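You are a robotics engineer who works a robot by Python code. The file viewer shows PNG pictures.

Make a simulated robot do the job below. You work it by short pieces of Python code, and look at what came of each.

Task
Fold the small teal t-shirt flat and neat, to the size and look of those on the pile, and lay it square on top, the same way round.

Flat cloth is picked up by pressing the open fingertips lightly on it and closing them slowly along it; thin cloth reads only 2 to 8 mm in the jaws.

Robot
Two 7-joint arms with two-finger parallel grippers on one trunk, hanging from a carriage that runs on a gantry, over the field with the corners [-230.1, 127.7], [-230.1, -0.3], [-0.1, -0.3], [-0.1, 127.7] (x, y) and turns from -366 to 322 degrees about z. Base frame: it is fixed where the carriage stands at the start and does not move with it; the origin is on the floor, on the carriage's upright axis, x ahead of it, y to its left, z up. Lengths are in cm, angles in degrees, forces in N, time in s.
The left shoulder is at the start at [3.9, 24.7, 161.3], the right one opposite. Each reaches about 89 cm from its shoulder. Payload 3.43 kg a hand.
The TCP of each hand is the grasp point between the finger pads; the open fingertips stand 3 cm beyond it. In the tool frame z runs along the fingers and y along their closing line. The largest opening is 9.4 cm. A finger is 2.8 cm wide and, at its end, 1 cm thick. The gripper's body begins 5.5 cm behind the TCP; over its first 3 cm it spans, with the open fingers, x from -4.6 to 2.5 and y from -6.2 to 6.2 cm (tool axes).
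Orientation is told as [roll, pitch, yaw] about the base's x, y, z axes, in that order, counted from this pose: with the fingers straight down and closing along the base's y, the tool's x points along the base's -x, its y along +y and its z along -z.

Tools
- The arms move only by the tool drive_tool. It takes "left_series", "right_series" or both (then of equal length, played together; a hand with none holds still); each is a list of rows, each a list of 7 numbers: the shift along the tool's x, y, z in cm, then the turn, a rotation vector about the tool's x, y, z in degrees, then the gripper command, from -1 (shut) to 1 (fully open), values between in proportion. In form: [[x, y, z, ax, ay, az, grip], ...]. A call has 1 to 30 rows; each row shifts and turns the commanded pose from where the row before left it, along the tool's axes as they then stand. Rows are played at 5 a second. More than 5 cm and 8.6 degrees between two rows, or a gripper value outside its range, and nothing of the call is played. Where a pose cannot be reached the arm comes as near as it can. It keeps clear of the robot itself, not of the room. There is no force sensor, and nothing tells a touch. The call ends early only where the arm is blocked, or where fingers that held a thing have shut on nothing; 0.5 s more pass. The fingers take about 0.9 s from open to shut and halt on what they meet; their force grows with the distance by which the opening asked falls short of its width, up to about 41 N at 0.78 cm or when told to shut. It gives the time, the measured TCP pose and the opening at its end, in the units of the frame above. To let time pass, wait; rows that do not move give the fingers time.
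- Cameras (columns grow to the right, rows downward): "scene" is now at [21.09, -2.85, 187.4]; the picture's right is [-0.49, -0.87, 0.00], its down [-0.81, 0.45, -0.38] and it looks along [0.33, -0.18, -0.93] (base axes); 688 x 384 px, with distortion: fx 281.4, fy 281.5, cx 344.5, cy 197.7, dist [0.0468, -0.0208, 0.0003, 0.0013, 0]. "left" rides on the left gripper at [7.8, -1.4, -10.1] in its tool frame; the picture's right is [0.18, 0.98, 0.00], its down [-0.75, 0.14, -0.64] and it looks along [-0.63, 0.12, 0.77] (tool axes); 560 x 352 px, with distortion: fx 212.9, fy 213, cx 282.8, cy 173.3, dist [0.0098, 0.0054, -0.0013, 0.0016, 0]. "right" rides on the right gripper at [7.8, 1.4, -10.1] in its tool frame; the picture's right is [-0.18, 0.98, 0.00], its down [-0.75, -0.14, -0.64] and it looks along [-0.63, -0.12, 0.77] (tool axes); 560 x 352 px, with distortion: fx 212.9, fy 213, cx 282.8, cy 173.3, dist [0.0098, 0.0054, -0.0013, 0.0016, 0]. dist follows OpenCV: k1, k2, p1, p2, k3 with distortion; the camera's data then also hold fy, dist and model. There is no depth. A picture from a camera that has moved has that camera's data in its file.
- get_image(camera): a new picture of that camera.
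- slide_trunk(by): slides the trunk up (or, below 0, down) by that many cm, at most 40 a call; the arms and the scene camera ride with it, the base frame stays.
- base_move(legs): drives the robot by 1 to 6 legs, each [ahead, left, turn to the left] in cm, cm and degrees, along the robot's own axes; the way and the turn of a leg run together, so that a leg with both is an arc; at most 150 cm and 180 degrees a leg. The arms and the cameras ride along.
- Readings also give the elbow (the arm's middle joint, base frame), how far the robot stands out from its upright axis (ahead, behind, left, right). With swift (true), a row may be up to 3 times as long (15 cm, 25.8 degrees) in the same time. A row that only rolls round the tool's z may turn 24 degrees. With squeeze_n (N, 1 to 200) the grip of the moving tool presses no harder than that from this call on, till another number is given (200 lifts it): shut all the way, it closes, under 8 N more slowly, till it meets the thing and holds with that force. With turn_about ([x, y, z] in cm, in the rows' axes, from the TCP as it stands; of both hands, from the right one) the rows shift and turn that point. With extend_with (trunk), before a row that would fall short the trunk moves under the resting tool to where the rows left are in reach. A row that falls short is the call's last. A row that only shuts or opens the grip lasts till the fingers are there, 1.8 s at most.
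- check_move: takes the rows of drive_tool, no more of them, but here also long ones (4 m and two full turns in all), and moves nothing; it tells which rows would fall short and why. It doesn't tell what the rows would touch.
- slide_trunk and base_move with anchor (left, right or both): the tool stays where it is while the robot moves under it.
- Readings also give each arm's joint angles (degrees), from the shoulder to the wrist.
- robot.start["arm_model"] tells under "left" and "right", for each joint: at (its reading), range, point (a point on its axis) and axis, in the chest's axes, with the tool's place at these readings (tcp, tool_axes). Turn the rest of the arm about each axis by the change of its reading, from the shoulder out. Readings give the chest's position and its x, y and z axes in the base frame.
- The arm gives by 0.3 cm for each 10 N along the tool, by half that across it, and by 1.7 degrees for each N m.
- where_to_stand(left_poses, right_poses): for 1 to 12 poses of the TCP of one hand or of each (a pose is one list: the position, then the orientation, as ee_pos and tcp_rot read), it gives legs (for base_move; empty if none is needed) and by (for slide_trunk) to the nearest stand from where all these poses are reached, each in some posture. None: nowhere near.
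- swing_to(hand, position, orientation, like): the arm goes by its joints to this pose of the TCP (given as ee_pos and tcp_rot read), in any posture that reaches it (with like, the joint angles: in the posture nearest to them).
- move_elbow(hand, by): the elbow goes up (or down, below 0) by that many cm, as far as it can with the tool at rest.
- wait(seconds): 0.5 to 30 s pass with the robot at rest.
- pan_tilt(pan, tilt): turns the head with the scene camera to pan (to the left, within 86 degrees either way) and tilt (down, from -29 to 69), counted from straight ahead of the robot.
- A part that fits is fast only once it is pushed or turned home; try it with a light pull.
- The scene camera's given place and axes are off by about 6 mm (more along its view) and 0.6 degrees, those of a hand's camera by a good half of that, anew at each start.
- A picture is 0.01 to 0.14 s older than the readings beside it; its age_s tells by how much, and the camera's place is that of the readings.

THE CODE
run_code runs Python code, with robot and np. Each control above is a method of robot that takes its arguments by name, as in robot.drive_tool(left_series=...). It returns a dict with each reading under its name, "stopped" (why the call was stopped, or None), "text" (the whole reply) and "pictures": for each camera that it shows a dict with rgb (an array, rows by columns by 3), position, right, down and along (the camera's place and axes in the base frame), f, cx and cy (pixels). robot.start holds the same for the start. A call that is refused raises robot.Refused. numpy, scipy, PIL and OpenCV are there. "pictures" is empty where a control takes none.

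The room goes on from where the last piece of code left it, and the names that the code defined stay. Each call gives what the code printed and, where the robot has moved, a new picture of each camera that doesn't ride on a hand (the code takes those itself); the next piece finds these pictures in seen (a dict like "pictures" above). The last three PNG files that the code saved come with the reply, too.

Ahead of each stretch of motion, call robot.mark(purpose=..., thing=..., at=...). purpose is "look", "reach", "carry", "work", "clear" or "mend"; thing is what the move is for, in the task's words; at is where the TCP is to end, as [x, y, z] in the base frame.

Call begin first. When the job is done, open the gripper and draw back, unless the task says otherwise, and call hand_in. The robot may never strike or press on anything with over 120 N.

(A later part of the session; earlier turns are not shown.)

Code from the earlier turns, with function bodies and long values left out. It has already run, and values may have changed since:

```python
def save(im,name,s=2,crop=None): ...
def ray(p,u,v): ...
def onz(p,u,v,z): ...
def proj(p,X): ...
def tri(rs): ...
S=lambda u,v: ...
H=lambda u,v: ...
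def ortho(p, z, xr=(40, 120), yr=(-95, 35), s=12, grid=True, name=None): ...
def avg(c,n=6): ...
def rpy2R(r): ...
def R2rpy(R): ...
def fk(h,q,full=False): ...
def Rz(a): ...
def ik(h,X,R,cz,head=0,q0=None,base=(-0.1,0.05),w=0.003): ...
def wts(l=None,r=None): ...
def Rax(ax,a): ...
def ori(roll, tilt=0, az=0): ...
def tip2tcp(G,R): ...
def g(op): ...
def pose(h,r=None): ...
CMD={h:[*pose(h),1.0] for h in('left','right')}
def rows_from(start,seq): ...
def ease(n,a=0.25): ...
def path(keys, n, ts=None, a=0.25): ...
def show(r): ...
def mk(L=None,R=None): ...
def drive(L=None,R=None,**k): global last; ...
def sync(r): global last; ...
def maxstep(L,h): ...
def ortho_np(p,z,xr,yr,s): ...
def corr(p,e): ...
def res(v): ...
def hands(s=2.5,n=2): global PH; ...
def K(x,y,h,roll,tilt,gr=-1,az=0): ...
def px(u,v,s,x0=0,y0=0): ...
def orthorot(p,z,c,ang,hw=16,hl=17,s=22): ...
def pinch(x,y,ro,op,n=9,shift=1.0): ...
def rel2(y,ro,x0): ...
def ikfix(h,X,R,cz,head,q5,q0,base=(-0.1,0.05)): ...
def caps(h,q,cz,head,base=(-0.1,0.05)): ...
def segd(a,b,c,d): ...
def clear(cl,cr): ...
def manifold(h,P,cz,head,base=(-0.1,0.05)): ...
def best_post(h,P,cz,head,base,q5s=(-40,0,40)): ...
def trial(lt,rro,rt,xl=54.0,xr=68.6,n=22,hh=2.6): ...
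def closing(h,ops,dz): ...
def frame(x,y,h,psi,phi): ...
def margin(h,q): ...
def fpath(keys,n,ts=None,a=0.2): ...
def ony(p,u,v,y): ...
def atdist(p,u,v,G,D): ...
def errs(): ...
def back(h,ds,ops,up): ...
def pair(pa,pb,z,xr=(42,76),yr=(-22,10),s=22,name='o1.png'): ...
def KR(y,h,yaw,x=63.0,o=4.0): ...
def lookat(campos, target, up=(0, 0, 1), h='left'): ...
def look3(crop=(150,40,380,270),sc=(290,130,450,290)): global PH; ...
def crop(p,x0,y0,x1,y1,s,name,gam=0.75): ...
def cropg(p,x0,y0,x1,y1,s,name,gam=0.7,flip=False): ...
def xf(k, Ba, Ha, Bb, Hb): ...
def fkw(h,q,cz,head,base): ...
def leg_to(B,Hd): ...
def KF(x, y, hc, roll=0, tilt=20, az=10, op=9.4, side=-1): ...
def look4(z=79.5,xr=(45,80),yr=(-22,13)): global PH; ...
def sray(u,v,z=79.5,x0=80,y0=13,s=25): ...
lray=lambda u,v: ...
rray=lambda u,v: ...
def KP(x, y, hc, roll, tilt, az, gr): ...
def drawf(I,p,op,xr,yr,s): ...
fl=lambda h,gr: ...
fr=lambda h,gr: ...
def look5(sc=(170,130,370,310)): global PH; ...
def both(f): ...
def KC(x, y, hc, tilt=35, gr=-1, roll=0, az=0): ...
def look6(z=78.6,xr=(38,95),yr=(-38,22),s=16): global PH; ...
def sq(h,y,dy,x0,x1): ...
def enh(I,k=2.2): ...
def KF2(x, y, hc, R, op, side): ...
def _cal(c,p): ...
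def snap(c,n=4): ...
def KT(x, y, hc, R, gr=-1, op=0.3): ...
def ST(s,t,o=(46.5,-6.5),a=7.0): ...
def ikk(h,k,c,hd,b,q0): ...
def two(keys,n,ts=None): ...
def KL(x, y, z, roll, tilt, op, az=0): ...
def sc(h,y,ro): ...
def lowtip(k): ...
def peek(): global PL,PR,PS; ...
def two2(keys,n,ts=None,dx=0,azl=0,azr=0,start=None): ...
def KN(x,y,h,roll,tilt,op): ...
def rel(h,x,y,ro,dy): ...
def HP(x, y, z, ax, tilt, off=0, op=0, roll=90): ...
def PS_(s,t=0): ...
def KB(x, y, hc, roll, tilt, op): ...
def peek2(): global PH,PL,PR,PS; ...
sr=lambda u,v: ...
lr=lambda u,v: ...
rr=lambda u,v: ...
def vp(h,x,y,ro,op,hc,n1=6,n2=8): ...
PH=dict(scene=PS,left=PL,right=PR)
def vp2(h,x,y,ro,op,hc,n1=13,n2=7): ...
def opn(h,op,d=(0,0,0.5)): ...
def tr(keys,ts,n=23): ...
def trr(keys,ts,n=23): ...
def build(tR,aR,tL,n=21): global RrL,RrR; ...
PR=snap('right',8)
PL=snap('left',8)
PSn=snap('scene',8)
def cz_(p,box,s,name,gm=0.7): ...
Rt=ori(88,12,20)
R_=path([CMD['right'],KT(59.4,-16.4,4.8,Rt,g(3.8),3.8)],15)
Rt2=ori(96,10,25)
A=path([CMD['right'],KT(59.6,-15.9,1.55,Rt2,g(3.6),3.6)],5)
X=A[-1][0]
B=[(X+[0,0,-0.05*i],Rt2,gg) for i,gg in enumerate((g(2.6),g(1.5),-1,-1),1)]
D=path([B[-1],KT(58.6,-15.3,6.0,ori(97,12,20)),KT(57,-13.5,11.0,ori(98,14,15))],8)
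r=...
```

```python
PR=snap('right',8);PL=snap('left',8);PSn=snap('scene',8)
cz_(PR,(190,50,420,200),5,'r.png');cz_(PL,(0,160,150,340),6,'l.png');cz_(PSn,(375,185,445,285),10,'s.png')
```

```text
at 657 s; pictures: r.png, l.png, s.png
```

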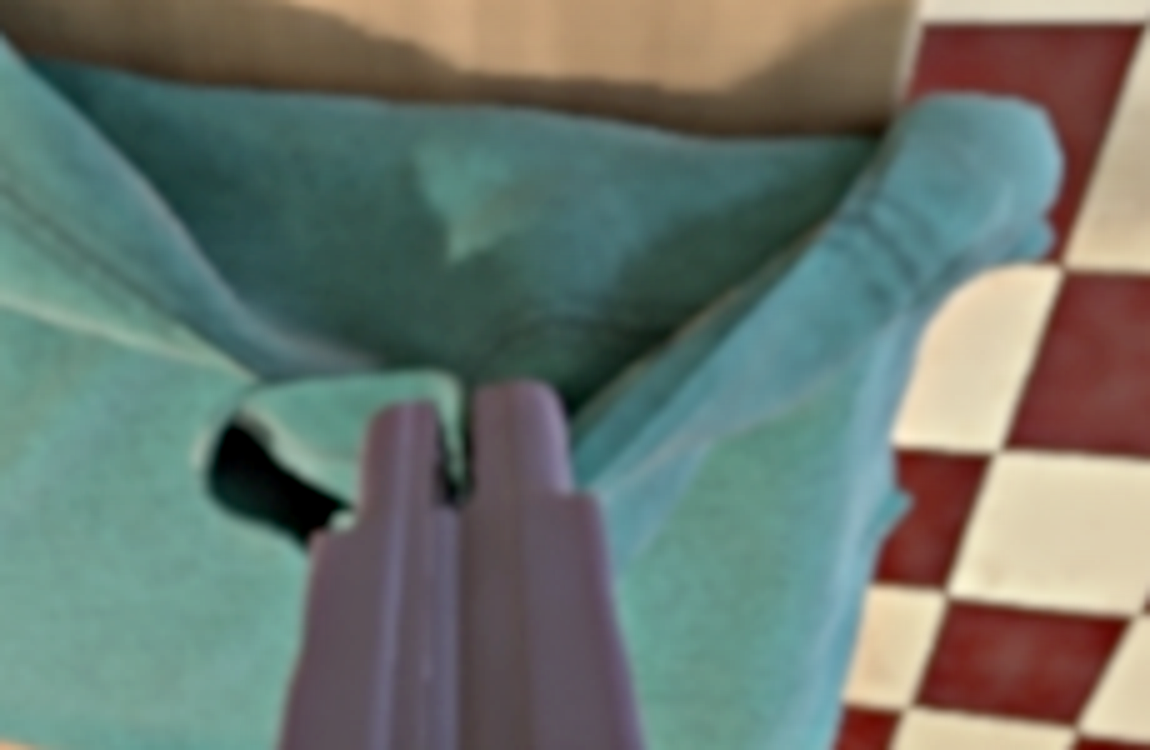

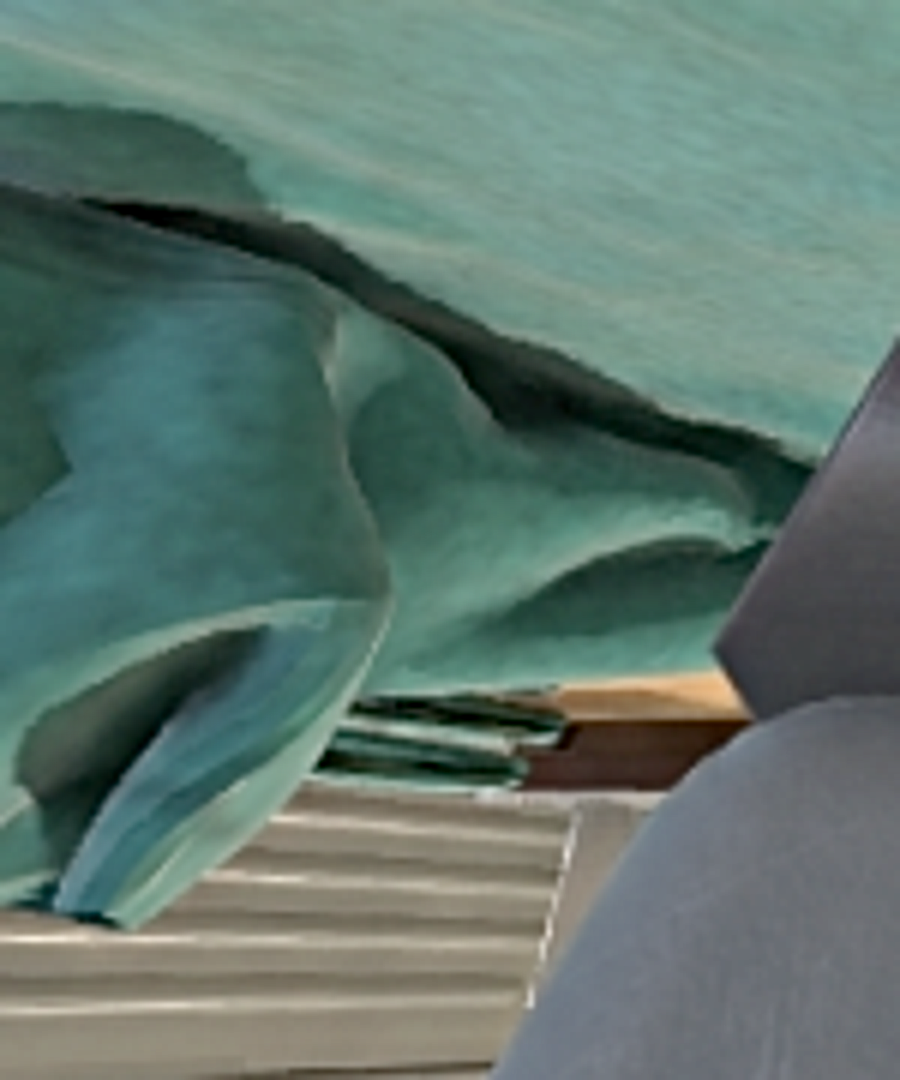

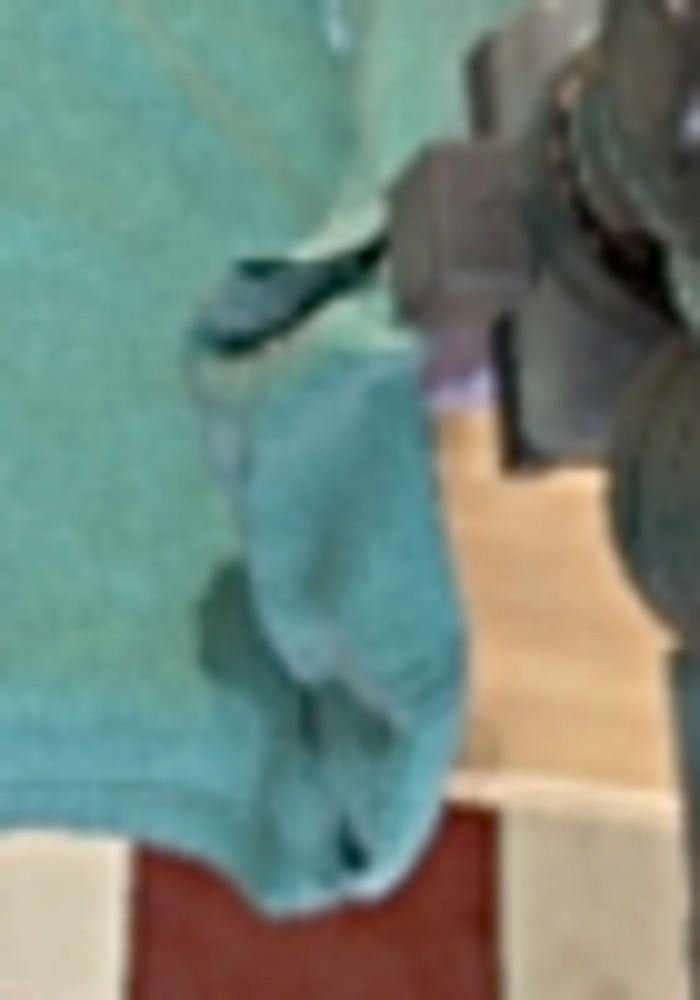

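```python
print('far end',tri([ray(PR,230,144),ray(PL,65,260),ray(PSn,394,219.5)]))
print('L-S',tri([ray(PL,65,260),ray(PSn,394,219.5)]),'L-R',tri([ray(PL,65,260),ray(PR,230,144)]),'R-S',tri([ray(PR,230,144),ray(PSn,394,219.5)]))
print('seam',tri([ray(PR,190+870/5,50+250/5),ray(PSn,375+42,185+66)]))
for u,v in((390,600),(340,330),(360,700),(550,688),(720,675),(120,925),(20,780),(200,270),(60,460)):
    o,d=ray(PL,u/6,160+v/6);print((u,v),[(o+d*(y-o[1])/d[1]).round(1).tolist() for y in(-8,-11,-14,-17)])
for u,v in((0,190),(250,385),(200,470),(330,350),(450,375)):
    print((u,v),[onz(PR,190+u/5,50+v/5,z)[:2].round(1).tolist() for z in (81,83,85,87,89)])
```

```text
far end (array([61.60484493, -8.90811009, 84.23200653]), [2.9, 0.78, 2.55])
L-S (array([59.43619952, -7.4062311 , 84.50366429]), [0.53, 0.53]) L-R (array([ 62.77992463, -10.59399748,  85.05140269]), [1.39, 1.39]) R-S (array([62.97597913, -8.21145295, 82.3716678 ]), [2.59, 2.59])
seam (array([ 51.45738537, -14.04297696,  82.79176045]), [0.07, 0.07])
(390, 600) [[60.3, -8.0, 84.6], [61.8, -11.0, 84.1], [63.3, -14.0, 83.7], [64.9, -17.0, 83.2]]
(340, 330) [[57.3, -8.0, 80.9], [58.6, -11.0, 80.0], [59.8, -14.0, 79.2], [61.0, -17.0, 78.3]]
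(360, 700) [[60.7, -8.0, 86.1], [62.3, -11.0, 85.8], [63.9, -14.0, 85.5], [65.4, -17.0, 85.2]]
(550, 688) [[63.5, -8.0, 85.5], [65.3, -11.0, 85.1], [67.2, -14.0, 84.7], [69.0, -17.0, 84.3]]
(720, 675) [[66.5, -8.0, 84.7], [68.7, -11.0, 84.2], [70.9, -14.0, 83.8], [73.0, -17.0, 83.3]]
(120, 925) [[59.6, -8.0, 89.2], [61.0, -11.0, 89.2], [62.5, -14.0, 89.2], [64.0, -17.0, 89.2]]
(20, 780) [[57.5, -8.0, 87.6], [58.8, -11.0, 87.4], [60.0, -14.0, 87.3], [61.2, -17.0, 87.1]]
(200, 270) [[55.3, -8.0, 80.7], [56.4, -11.0, 79.8], [57.4, -14.0, 79.0], [58.4, -17.0, 78.1]]
(60, 460) [[55.5, -8.0, 83.7], [56.6, -11.0, 83.2], [57.6, -14.0, 82.6], [58.6, -17.0, 82.0]]
(0, 190) [[70.0, -13.7], [68.4, -14.6], [66.9, -15.4], [65.3, -16.3], [63.8, -17.1]]
(250, 385) [[64.9, -9.1], [63.8, -10.4], [62.7, -11.7], [61.7, -13.0], [60.6, -14.3]]
(200, 470) [[66.9, -6.4], [65.6, -7.9], [64.4, -9.5], [63.1, -11.0], [61.9, -12.6]]
(330, 350) [[62.6, -10.3], [61.8, -11.5], [60.9, -12.6], [60.1, -13.8], [59.2, -15.0]]
(450, 375) [[59.7, -9.9], [59.2, -11.1], [58.6, -12.3], [58.0, -13.5], [57.4, -14.8]]
at 657 s; pictures: none, as the robot has not moved
```

```python
D=path([CMD['right'],KT(57.3,-9.0,10.6,ori(98,15,15)),KT(57.3,-5.0,8.0,ori(100,15,10))],8)
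print(maxstep(D,'right'),robot.check_move(**mk(None,D))['text'][:200])
robot.mark(purpose='work',thing='right sleeve of the small teal t-shirt',at=[float(v) for v in D[-1][0]])
r=drive(None,D)
look6(78.6,(42,98),(-32,22),18);enh(ortho(PH['scene'],78.6,(42,98),(-32,22),18),2.0).save('s.png')
```

```text
(np.float64(1.51), np.float64(0.78)) every row is in reach
left [55.16, 17.8, 81.55] [-0.1, -15.1, -28.9] gap 0.23 q [16.0, -7.0, -1.4, 92.4, 5.2, -95.1, -31.8] elb [15.6, 20.5, 91.4] err [ 0.07 -0.05  0.06]
right [56.65, -5.35, 89.58] [-14.8, 0.0, 100.1] gap 0.38 q [26.2, -7.6, -19.2, 90.2, -3.9, -102.8, -75.5] elb [20.9, -19.0, 94.2] err [ 0.11 -0.22  0.18]
chest [-0.59, 0.01, 122.9] [-0.54, 0.04, 0.4] t 658.8 stopped None
at 659 s; pictures: scene, l.png, r.png, s.png
```

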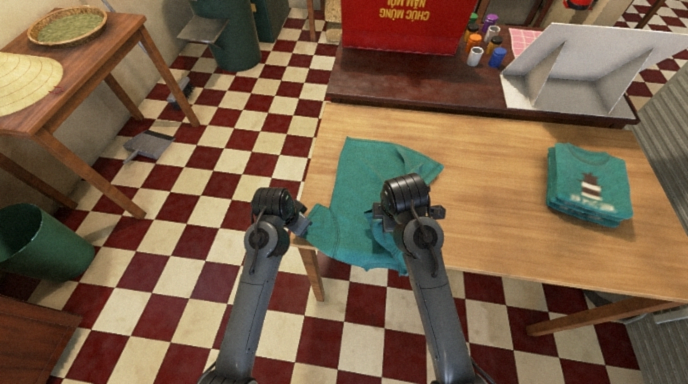

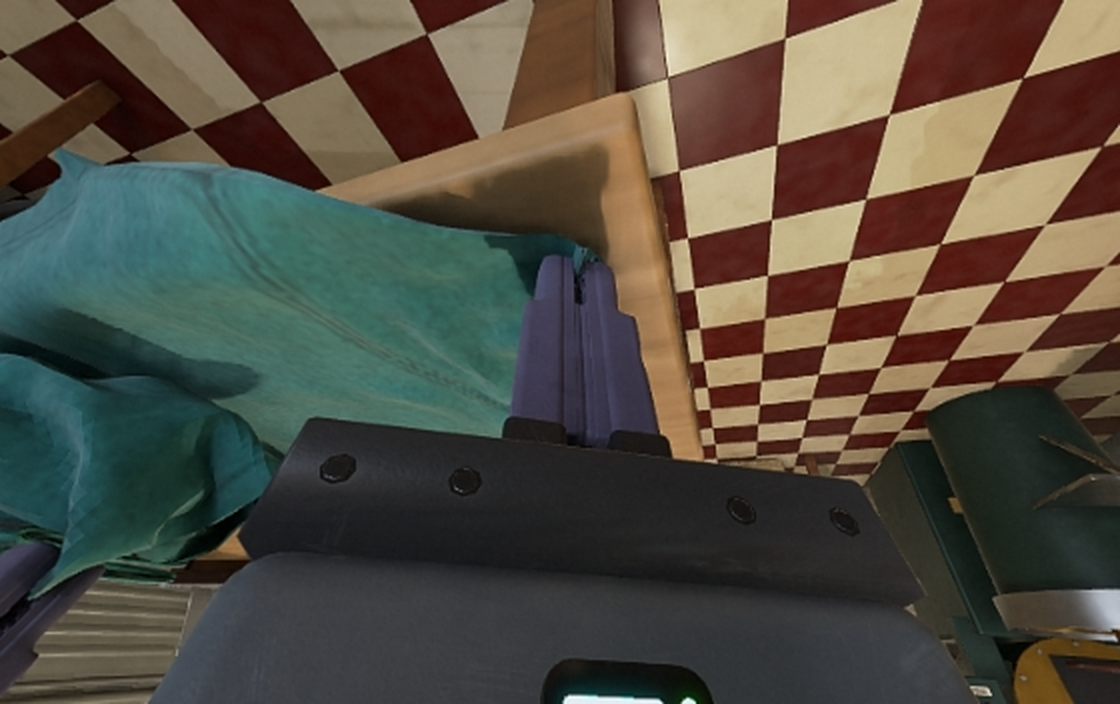

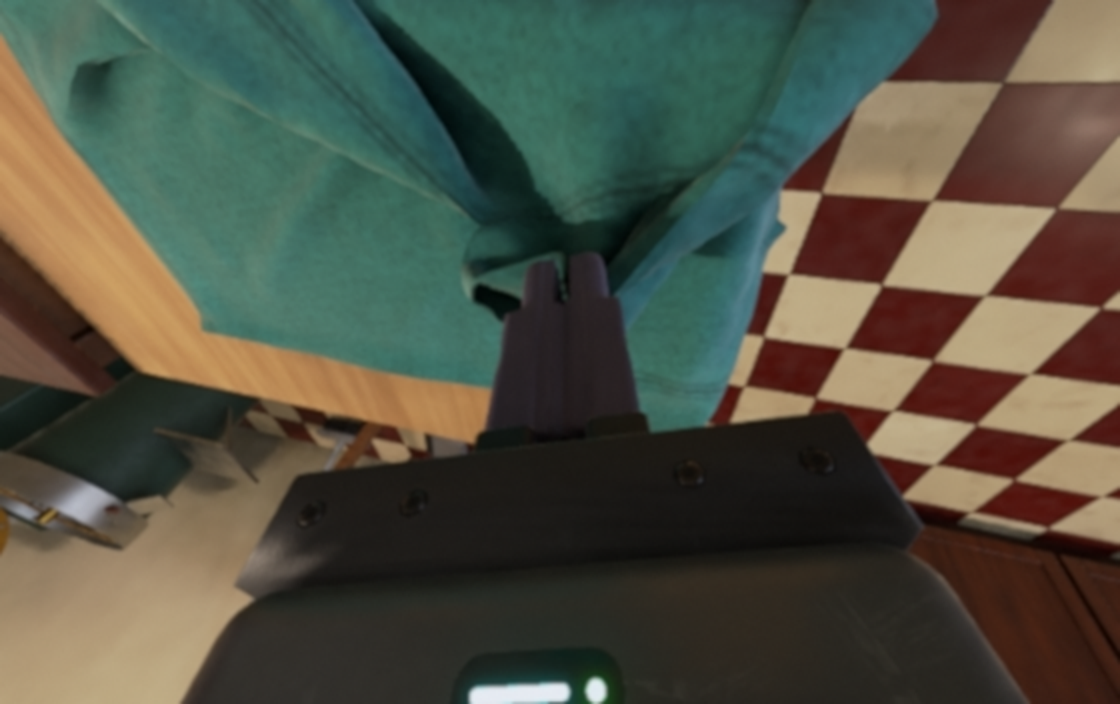

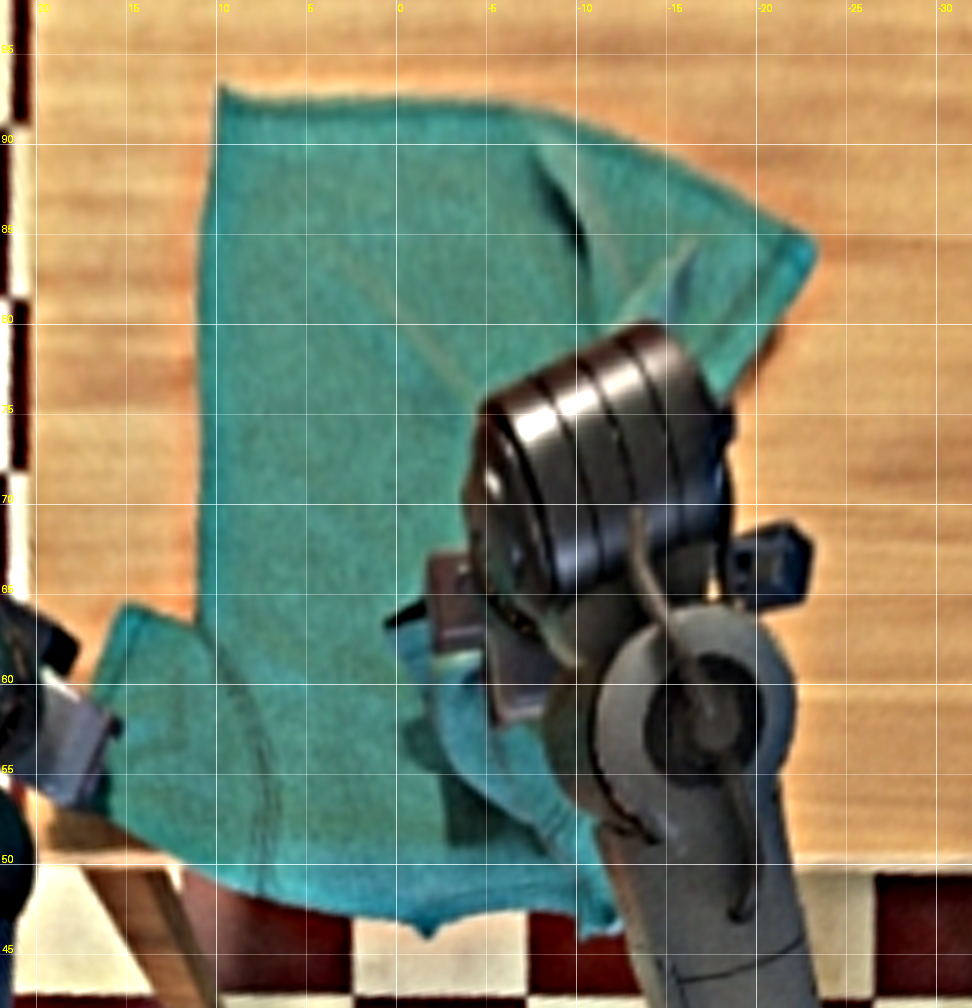

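```python
D=path([CMD['right'],KT(61,-6.0,7.8,ori(88,17,12)),KT(64.5,-7.0,6.0,ori(72,18,12))],8)
print(maxstep(D,'right'),robot.check_move(**mk(None,D))['text'][:200])
robot.mark(purpose='mend',thing='right sleeve of the small teal t-shirt',at=[float(v) for v in D[-1][0]])
r=drive(None,D)
look6(78.6,(42,98),(-32,22),18);enh(ortho(PH['scene'],78.6,(42,98),(-32,22),18),2.0).save('s.png')
```

```text
(np.float64(1.24), np.float64(4.95)) every row is in reach
left [55.16, 17.8, 81.54] [-0.1, -15.1, -28.9] gap 0.23 q [16.0, -7.0, -1.4, 92.4, 5.2, -95.1, -31.8] elb [15.6, 20.5, 91.4] err [ 0.07 -0.05  0.05]
right [63.64, -7.34, 87.81] [-15.8, -8.6, 73.3] gap 0.34 q [33.5, -8.1, -16.2, 75.3, 6.7, -91.8, -60.2] elb [24.4, -18.9, 96.7] err [ 0.05 -0.15  0.23]
chest [-0.58, 0.01, 122.9] [-0.54, 0.04, 0.4] t 661.0 stopped None
at 661 s; pictures: scene, l.png, r.png, s.png
```

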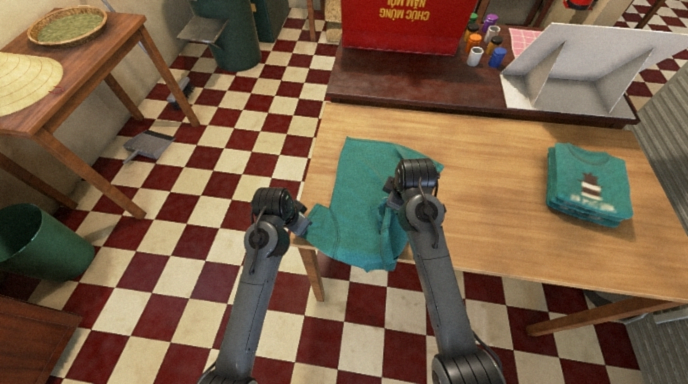

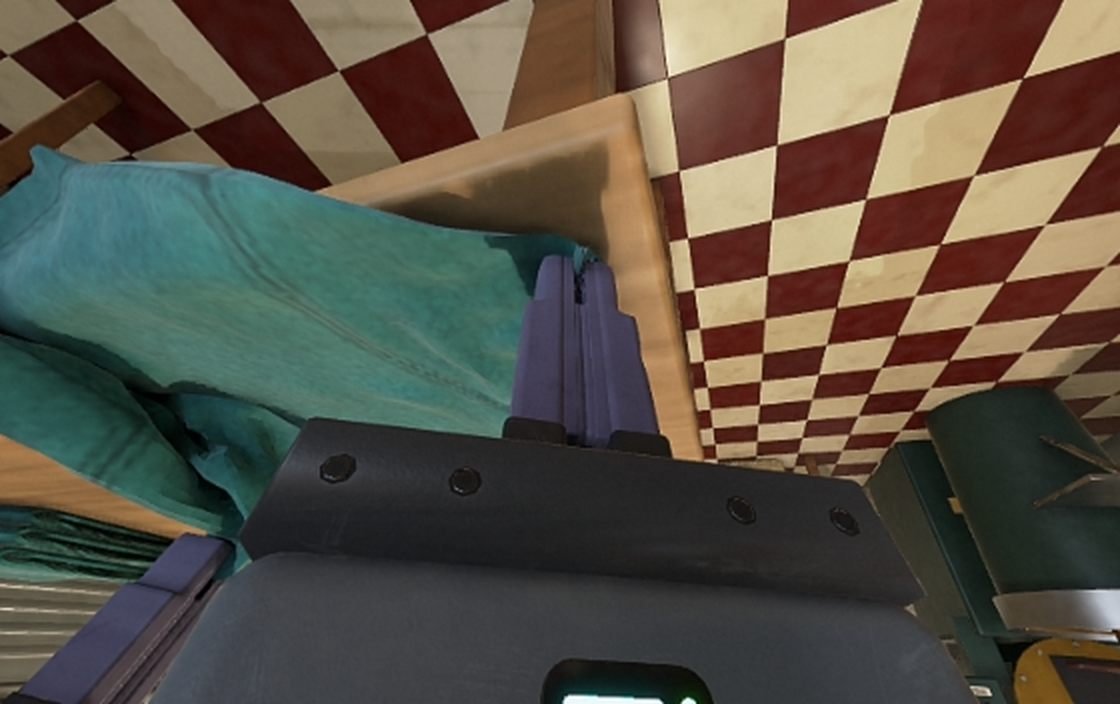

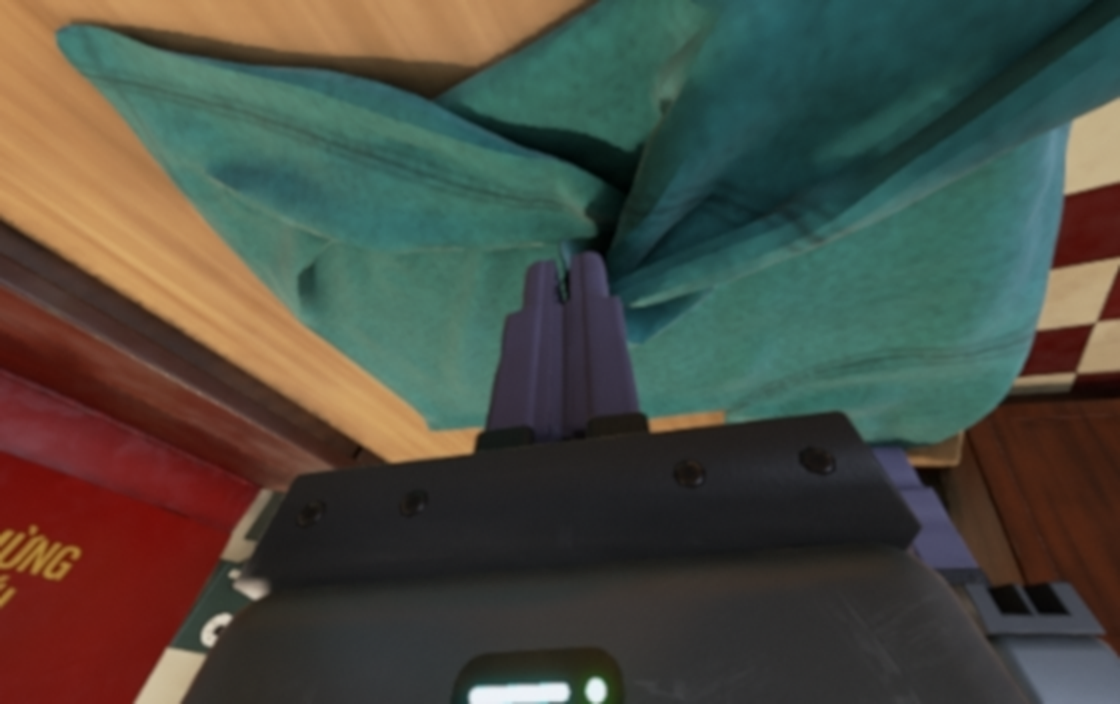

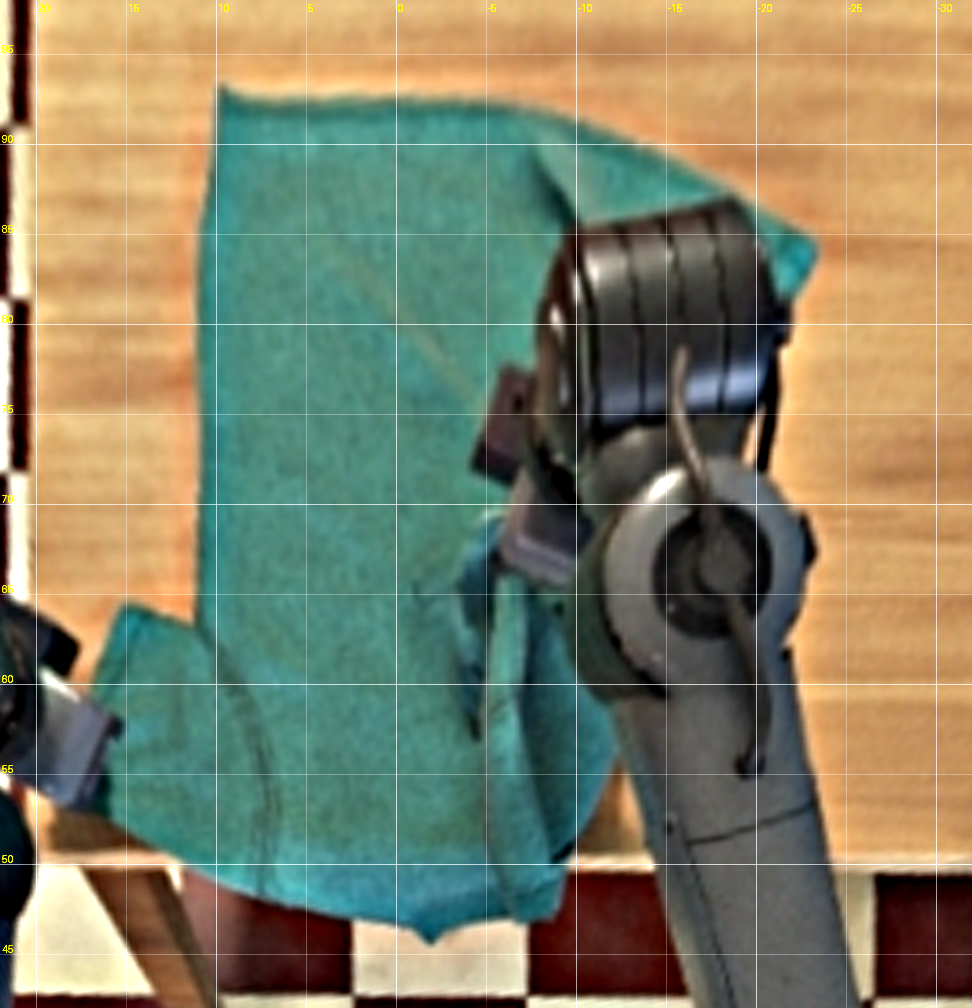

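```python
PR=snap('right',8);PL=snap('left',8);PSn=snap('scene',8)
cz_(PR,(200,0,560,200),3,'r.png');cz_(PL,(0,140,170,300),6,'l.png');cz_(PSn,(360,185,430,285),10,'s.png')
```

```text
at 661 s; pictures: r.png, l.png, s.png
```

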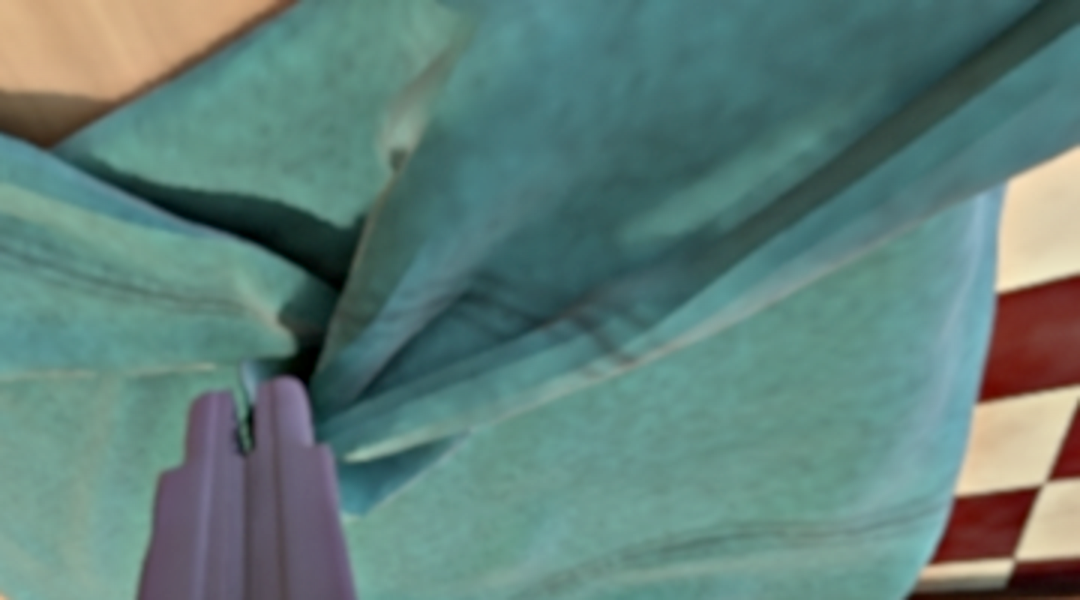

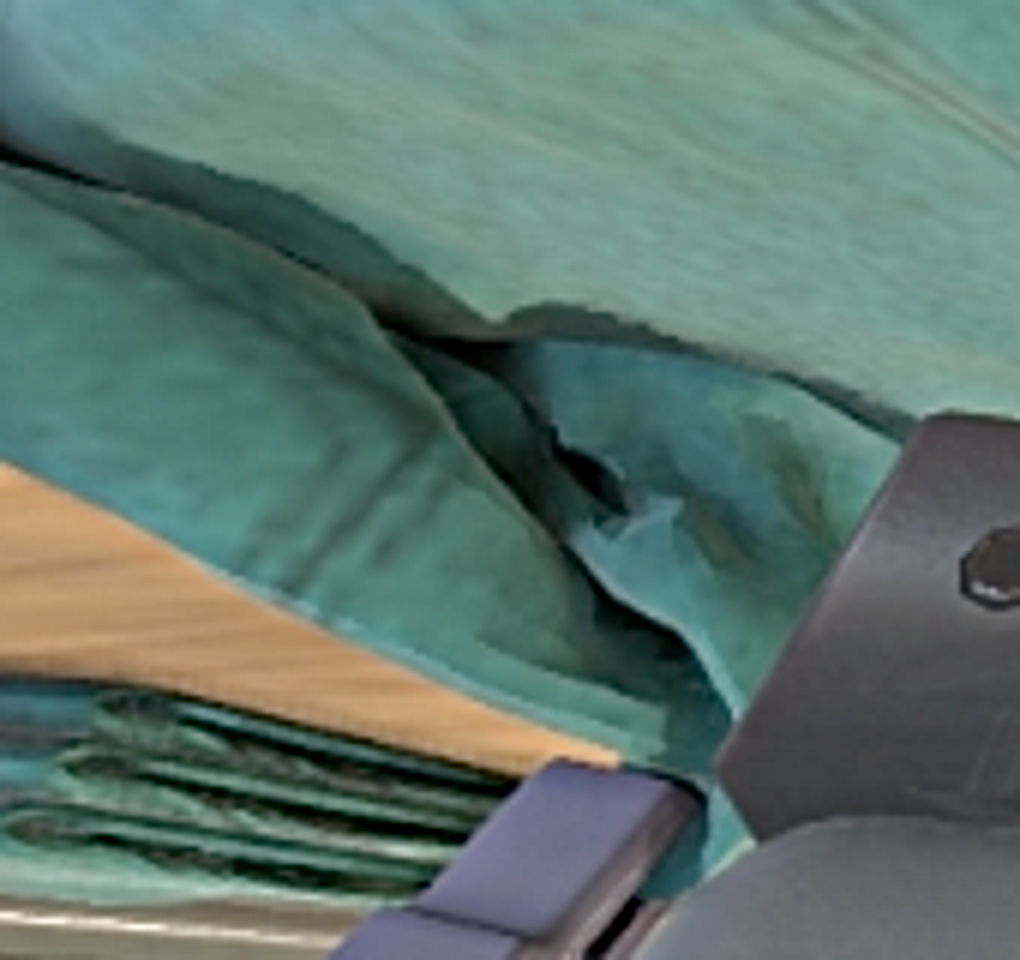

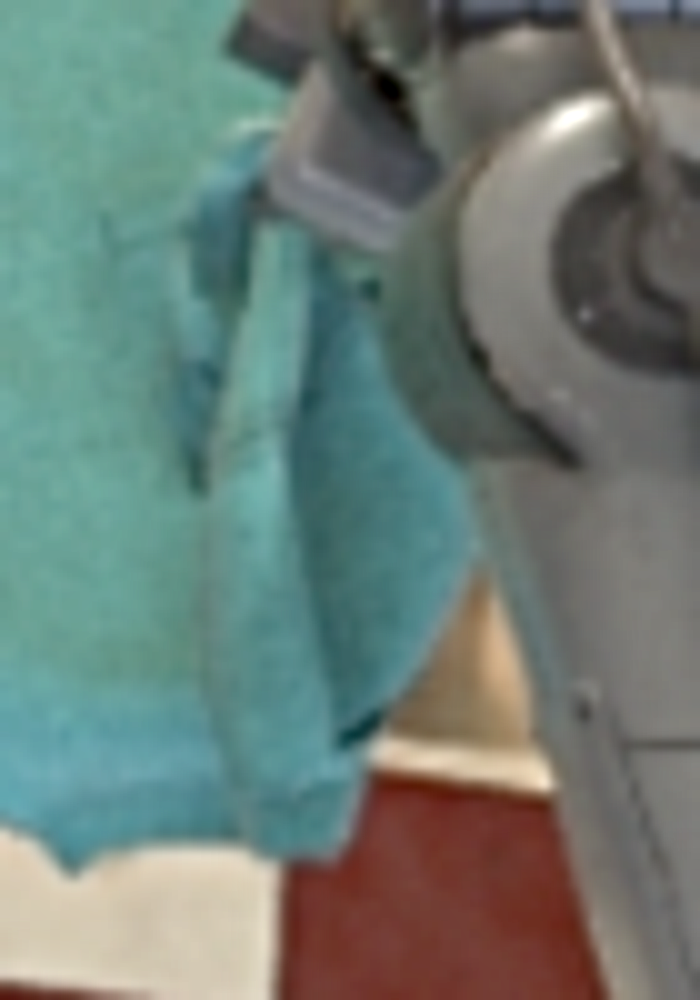

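```python
rR=lambda u,v:ray(PR,200+u/3,v/3);rL=lambda u,v:ray(PL,u/6,140+v/6);rS=lambda u,v:ray(PSn,360+u/10,185+v/10)
print('seam',tri([rR(610,345),rL(320,550),rS(250,435)]))
print('end',tri([rR(345,455),rL(660,740)]),tri([rS(270,220),rL(660,740)]))
print('hang',tri([rR(350,515),rL(680,505)]),tri([rS(175,240),rL(680,505)]))
print('neck',[onz(PSn,360+300/10,185+850/10,z)[:2].round(1).tolist() for z in(76,78,80)])
print('tip',CMD['right'][0]+3*CMD['right'][1][:,2])
```

```text
seam (array([56.83711951, -5.50306159, 82.92048551]), [0.11, 0.07, 0.16])
end (array([62.95507998, -5.32308112, 84.40568561]), [0.05, 0.05]) (array([62.81595905, -5.42214016, 84.33807432]), [0.23, 0.23])
hang (array([62.1471027 , -3.42211256, 82.56334955]), [2.36, 2.36]) (array([61.64964826, -3.57524915, 81.61589989]), [1.39, 1.39])
neck [[47.9, -8.2], [47.2, -8.0], [46.5, -7.7]]
tip [64.5        -7.         84.72407095]
at 661 s; pictures: none, as the robot has not moved
```

```python
D=path([CMD['right'],KT(60,-13,10,ori(72,16,8)),KT(56,-22,9,ori(70,14,-10)),KT(55,-28.0,4.5,ori(68,14,-35))],15)
print(maxstep(D,'right'),robot.check_move(**mk(None,D))['text'][:200])
robot.mark(purpose='mend',thing='right sleeve of the small teal t-shirt',at=[float(v) for v in D[-1][0]])
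r=drive(None,D)
look6(78.6,(42,98),(-36,22),17);enh(ortho(PH['scene'],78.6,(42,98),(-36,22),17),2.0).save('s.png')
```

```text
(np.float64(2.63), np.float64(1.52)) every row is in reach
left [55.15, 17.77, 81.55] [-0.1, -15.1, -28.9] gap 0.23 q [16.0, -7.0, -1.5, 92.4, 5.3, -95.2, -31.8] elb [15.6, 20.5, 91.4] err [ 0.06 -0.08  0.06]
right [54.48, -27.84, 86.14] [-14.0, 3.3, 67.6] gap 0.34 q [18.2, 8.8, -7.2, 98.2, 4.9, -104.5, -67.2] elb [16.9, -29.3, 92.0] err [ 0.07 -0.26  0.18]
chest [-0.6, 0.01, 122.87] [-0.54, 0.04, 0.4] t 664.5 stopped None
at 665 s; pictures: scene, l.png, r.png, s.png
```

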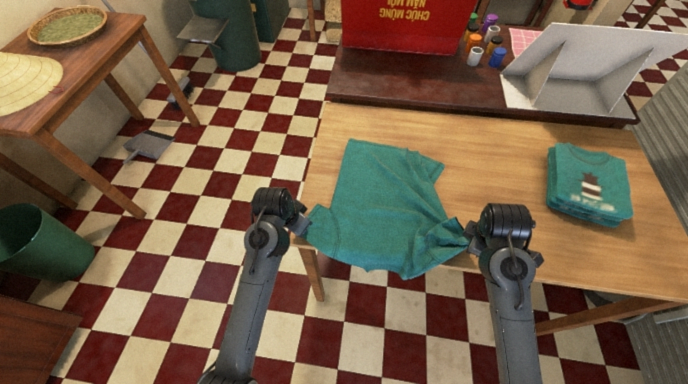

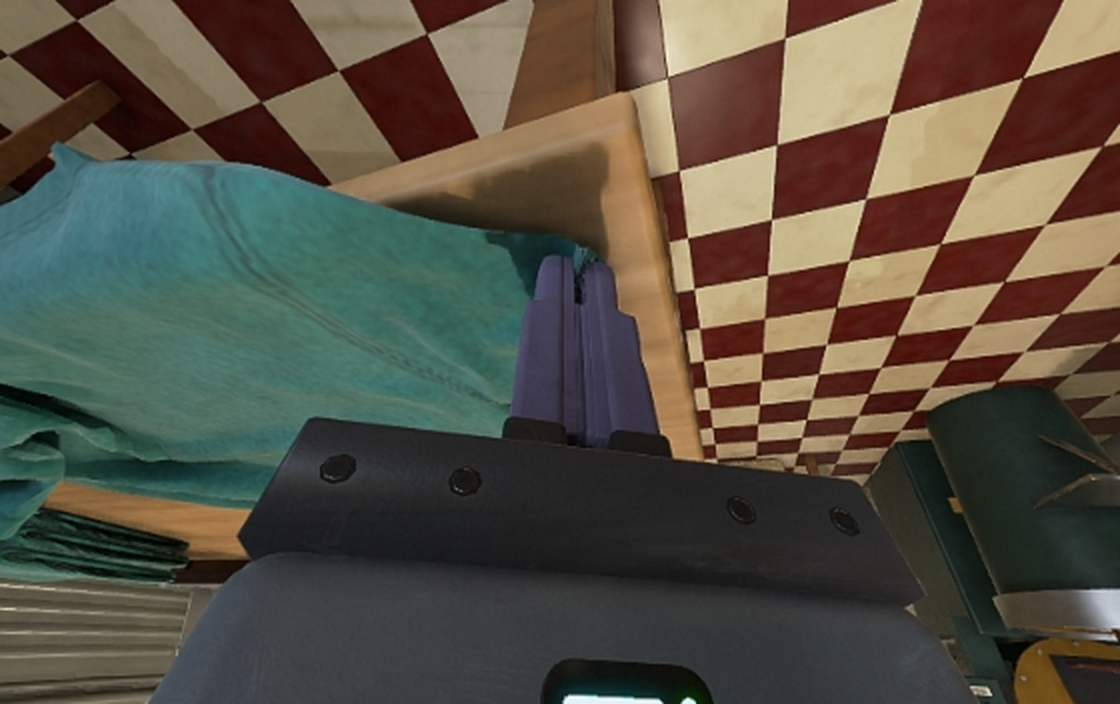

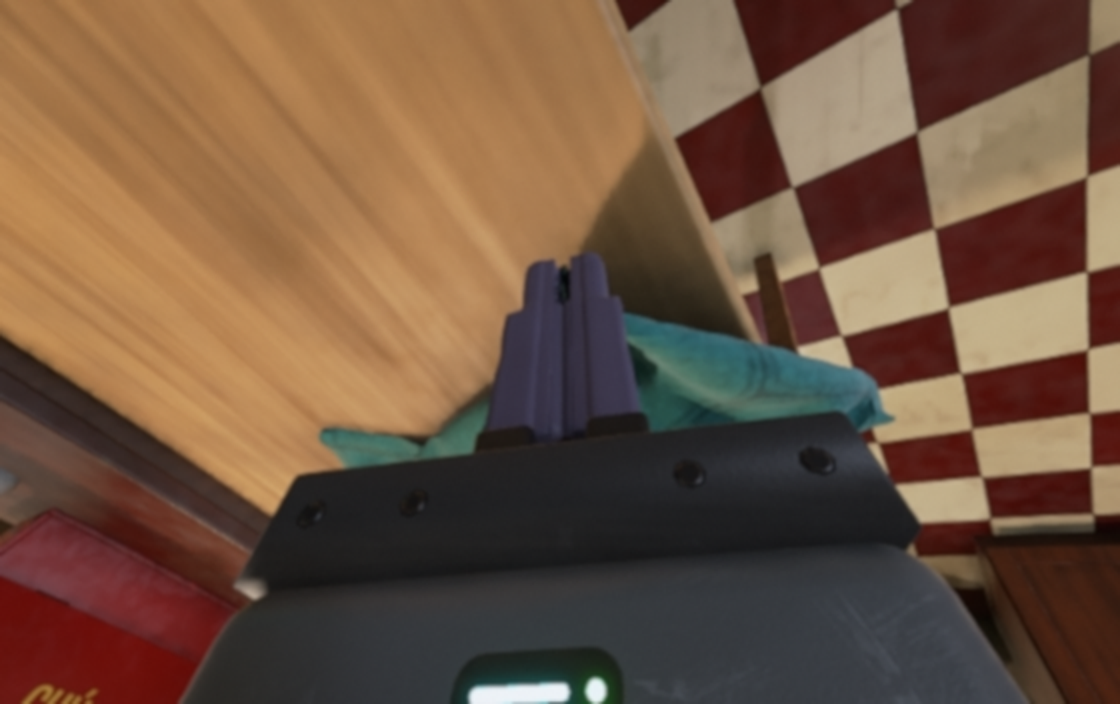

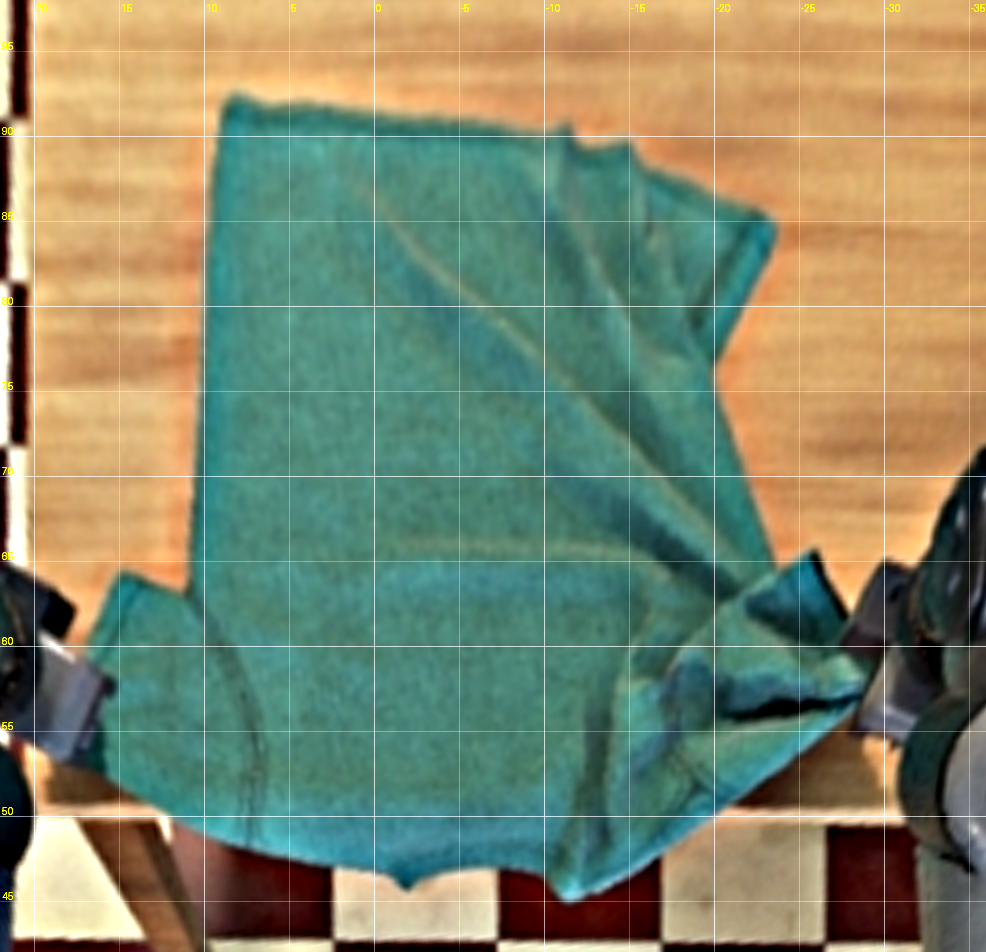

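```python
PR=snap('right',8);PL=snap('left',8);PSn=snap('scene',12)
cz_(PR,(200,110,460,240),4,'r.png');cz_(PL,(0,160,150,310),6,'l.png');cz_(PSn,(390,185,490,285),10,'s.png')
```

```text
at 665 s; pictures: r.png, l.png, s.png
```

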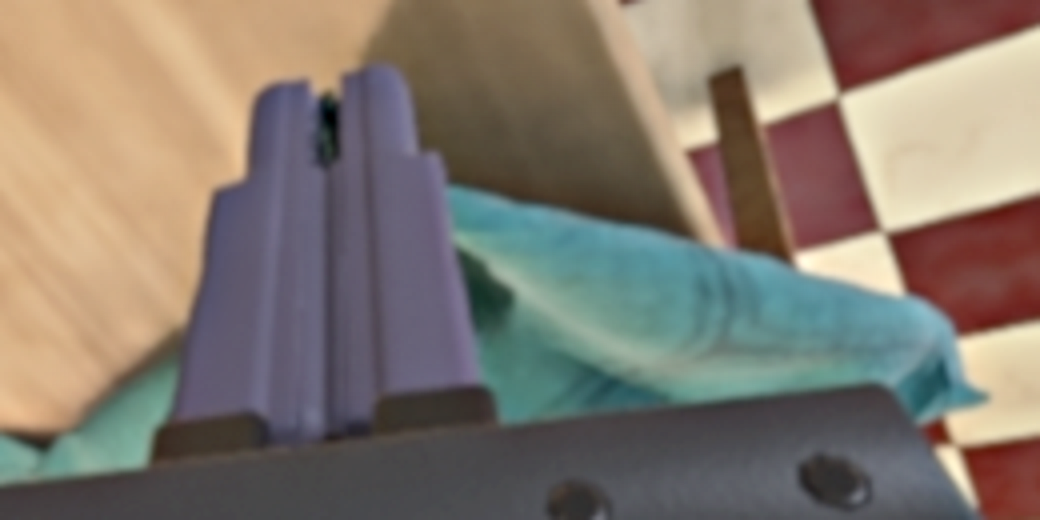

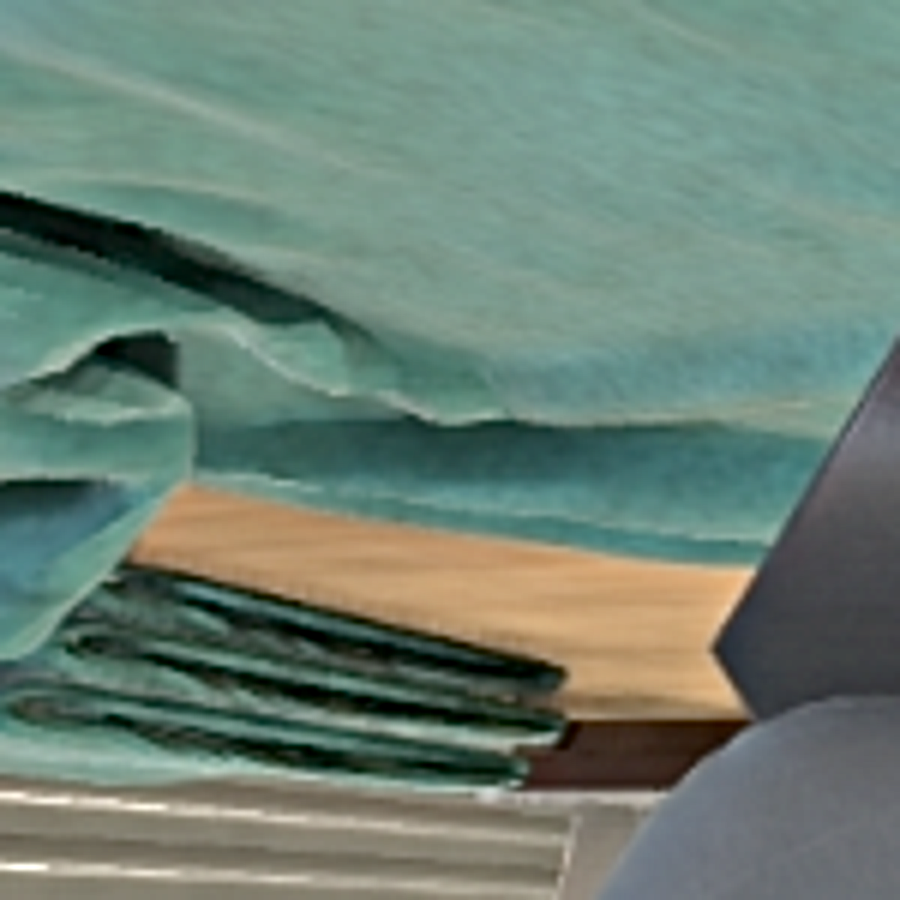

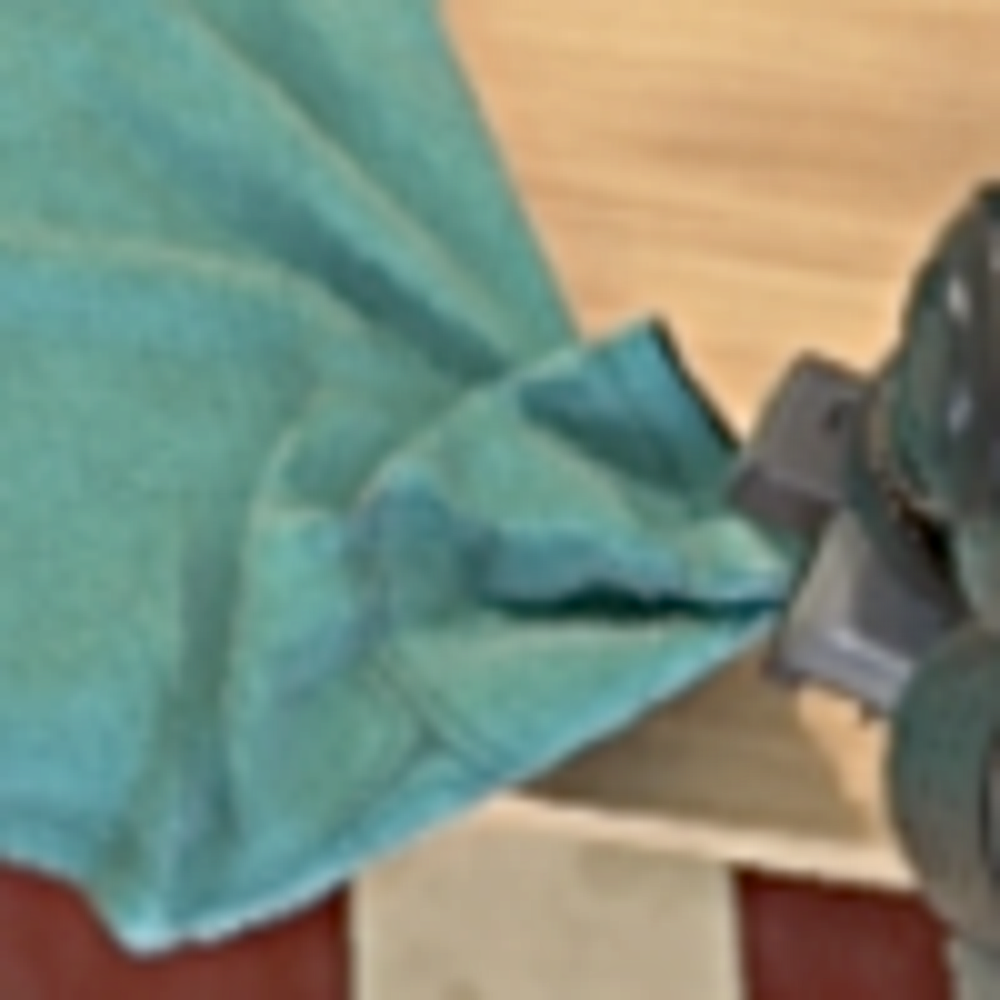

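```python
D=path([CMD['right'],KT(55.8,-29.7,1.0,ori(66,14,-35))],5)
print(maxstep(D,'right'),robot.check_move(**mk(None,D))['text'][:200])
robot.mark(purpose='mend',thing='right sleeve of the small teal t-shirt',at=[float(v) for v in D[-1][0]])
r=drive(None,D)
look6(78.6,(42,98),(-36,22),17);enh(ortho(PH['scene'],78.6,(42,98),(-36,22),17),2.0).save('s.png');cz_(snap('scene',10),(390,185,490,285),10,'l.png')
```

```text
(np.float64(0.99), np.float64(0.5)) every row is in reach
left [55.14, 17.78, 81.55] [-0.1, -15.1, -28.9] gap 0.23 q [16.0, -7.0, -1.4, 92.4, 5.3, -95.2, -31.8] elb [15.6, 20.5, 91.4] err [ 0.05 -0.07  0.06]
right [55.3, -29.51, 82.66] [-13.6, 2.9, 65.9] gap 0.34 q [17.7, 8.4, -5.0, 92.7, 4.9, -98.9, -67.6] elb [16.7, -29.2, 91.8] err [ 0.09 -0.23  0.21]
chest [-0.6, 0.02, 122.87] [-0.54, 0.04, 0.4] t 666.0 stopped None
at 666 s; pictures: scene, r.png, s.png, l.png
```

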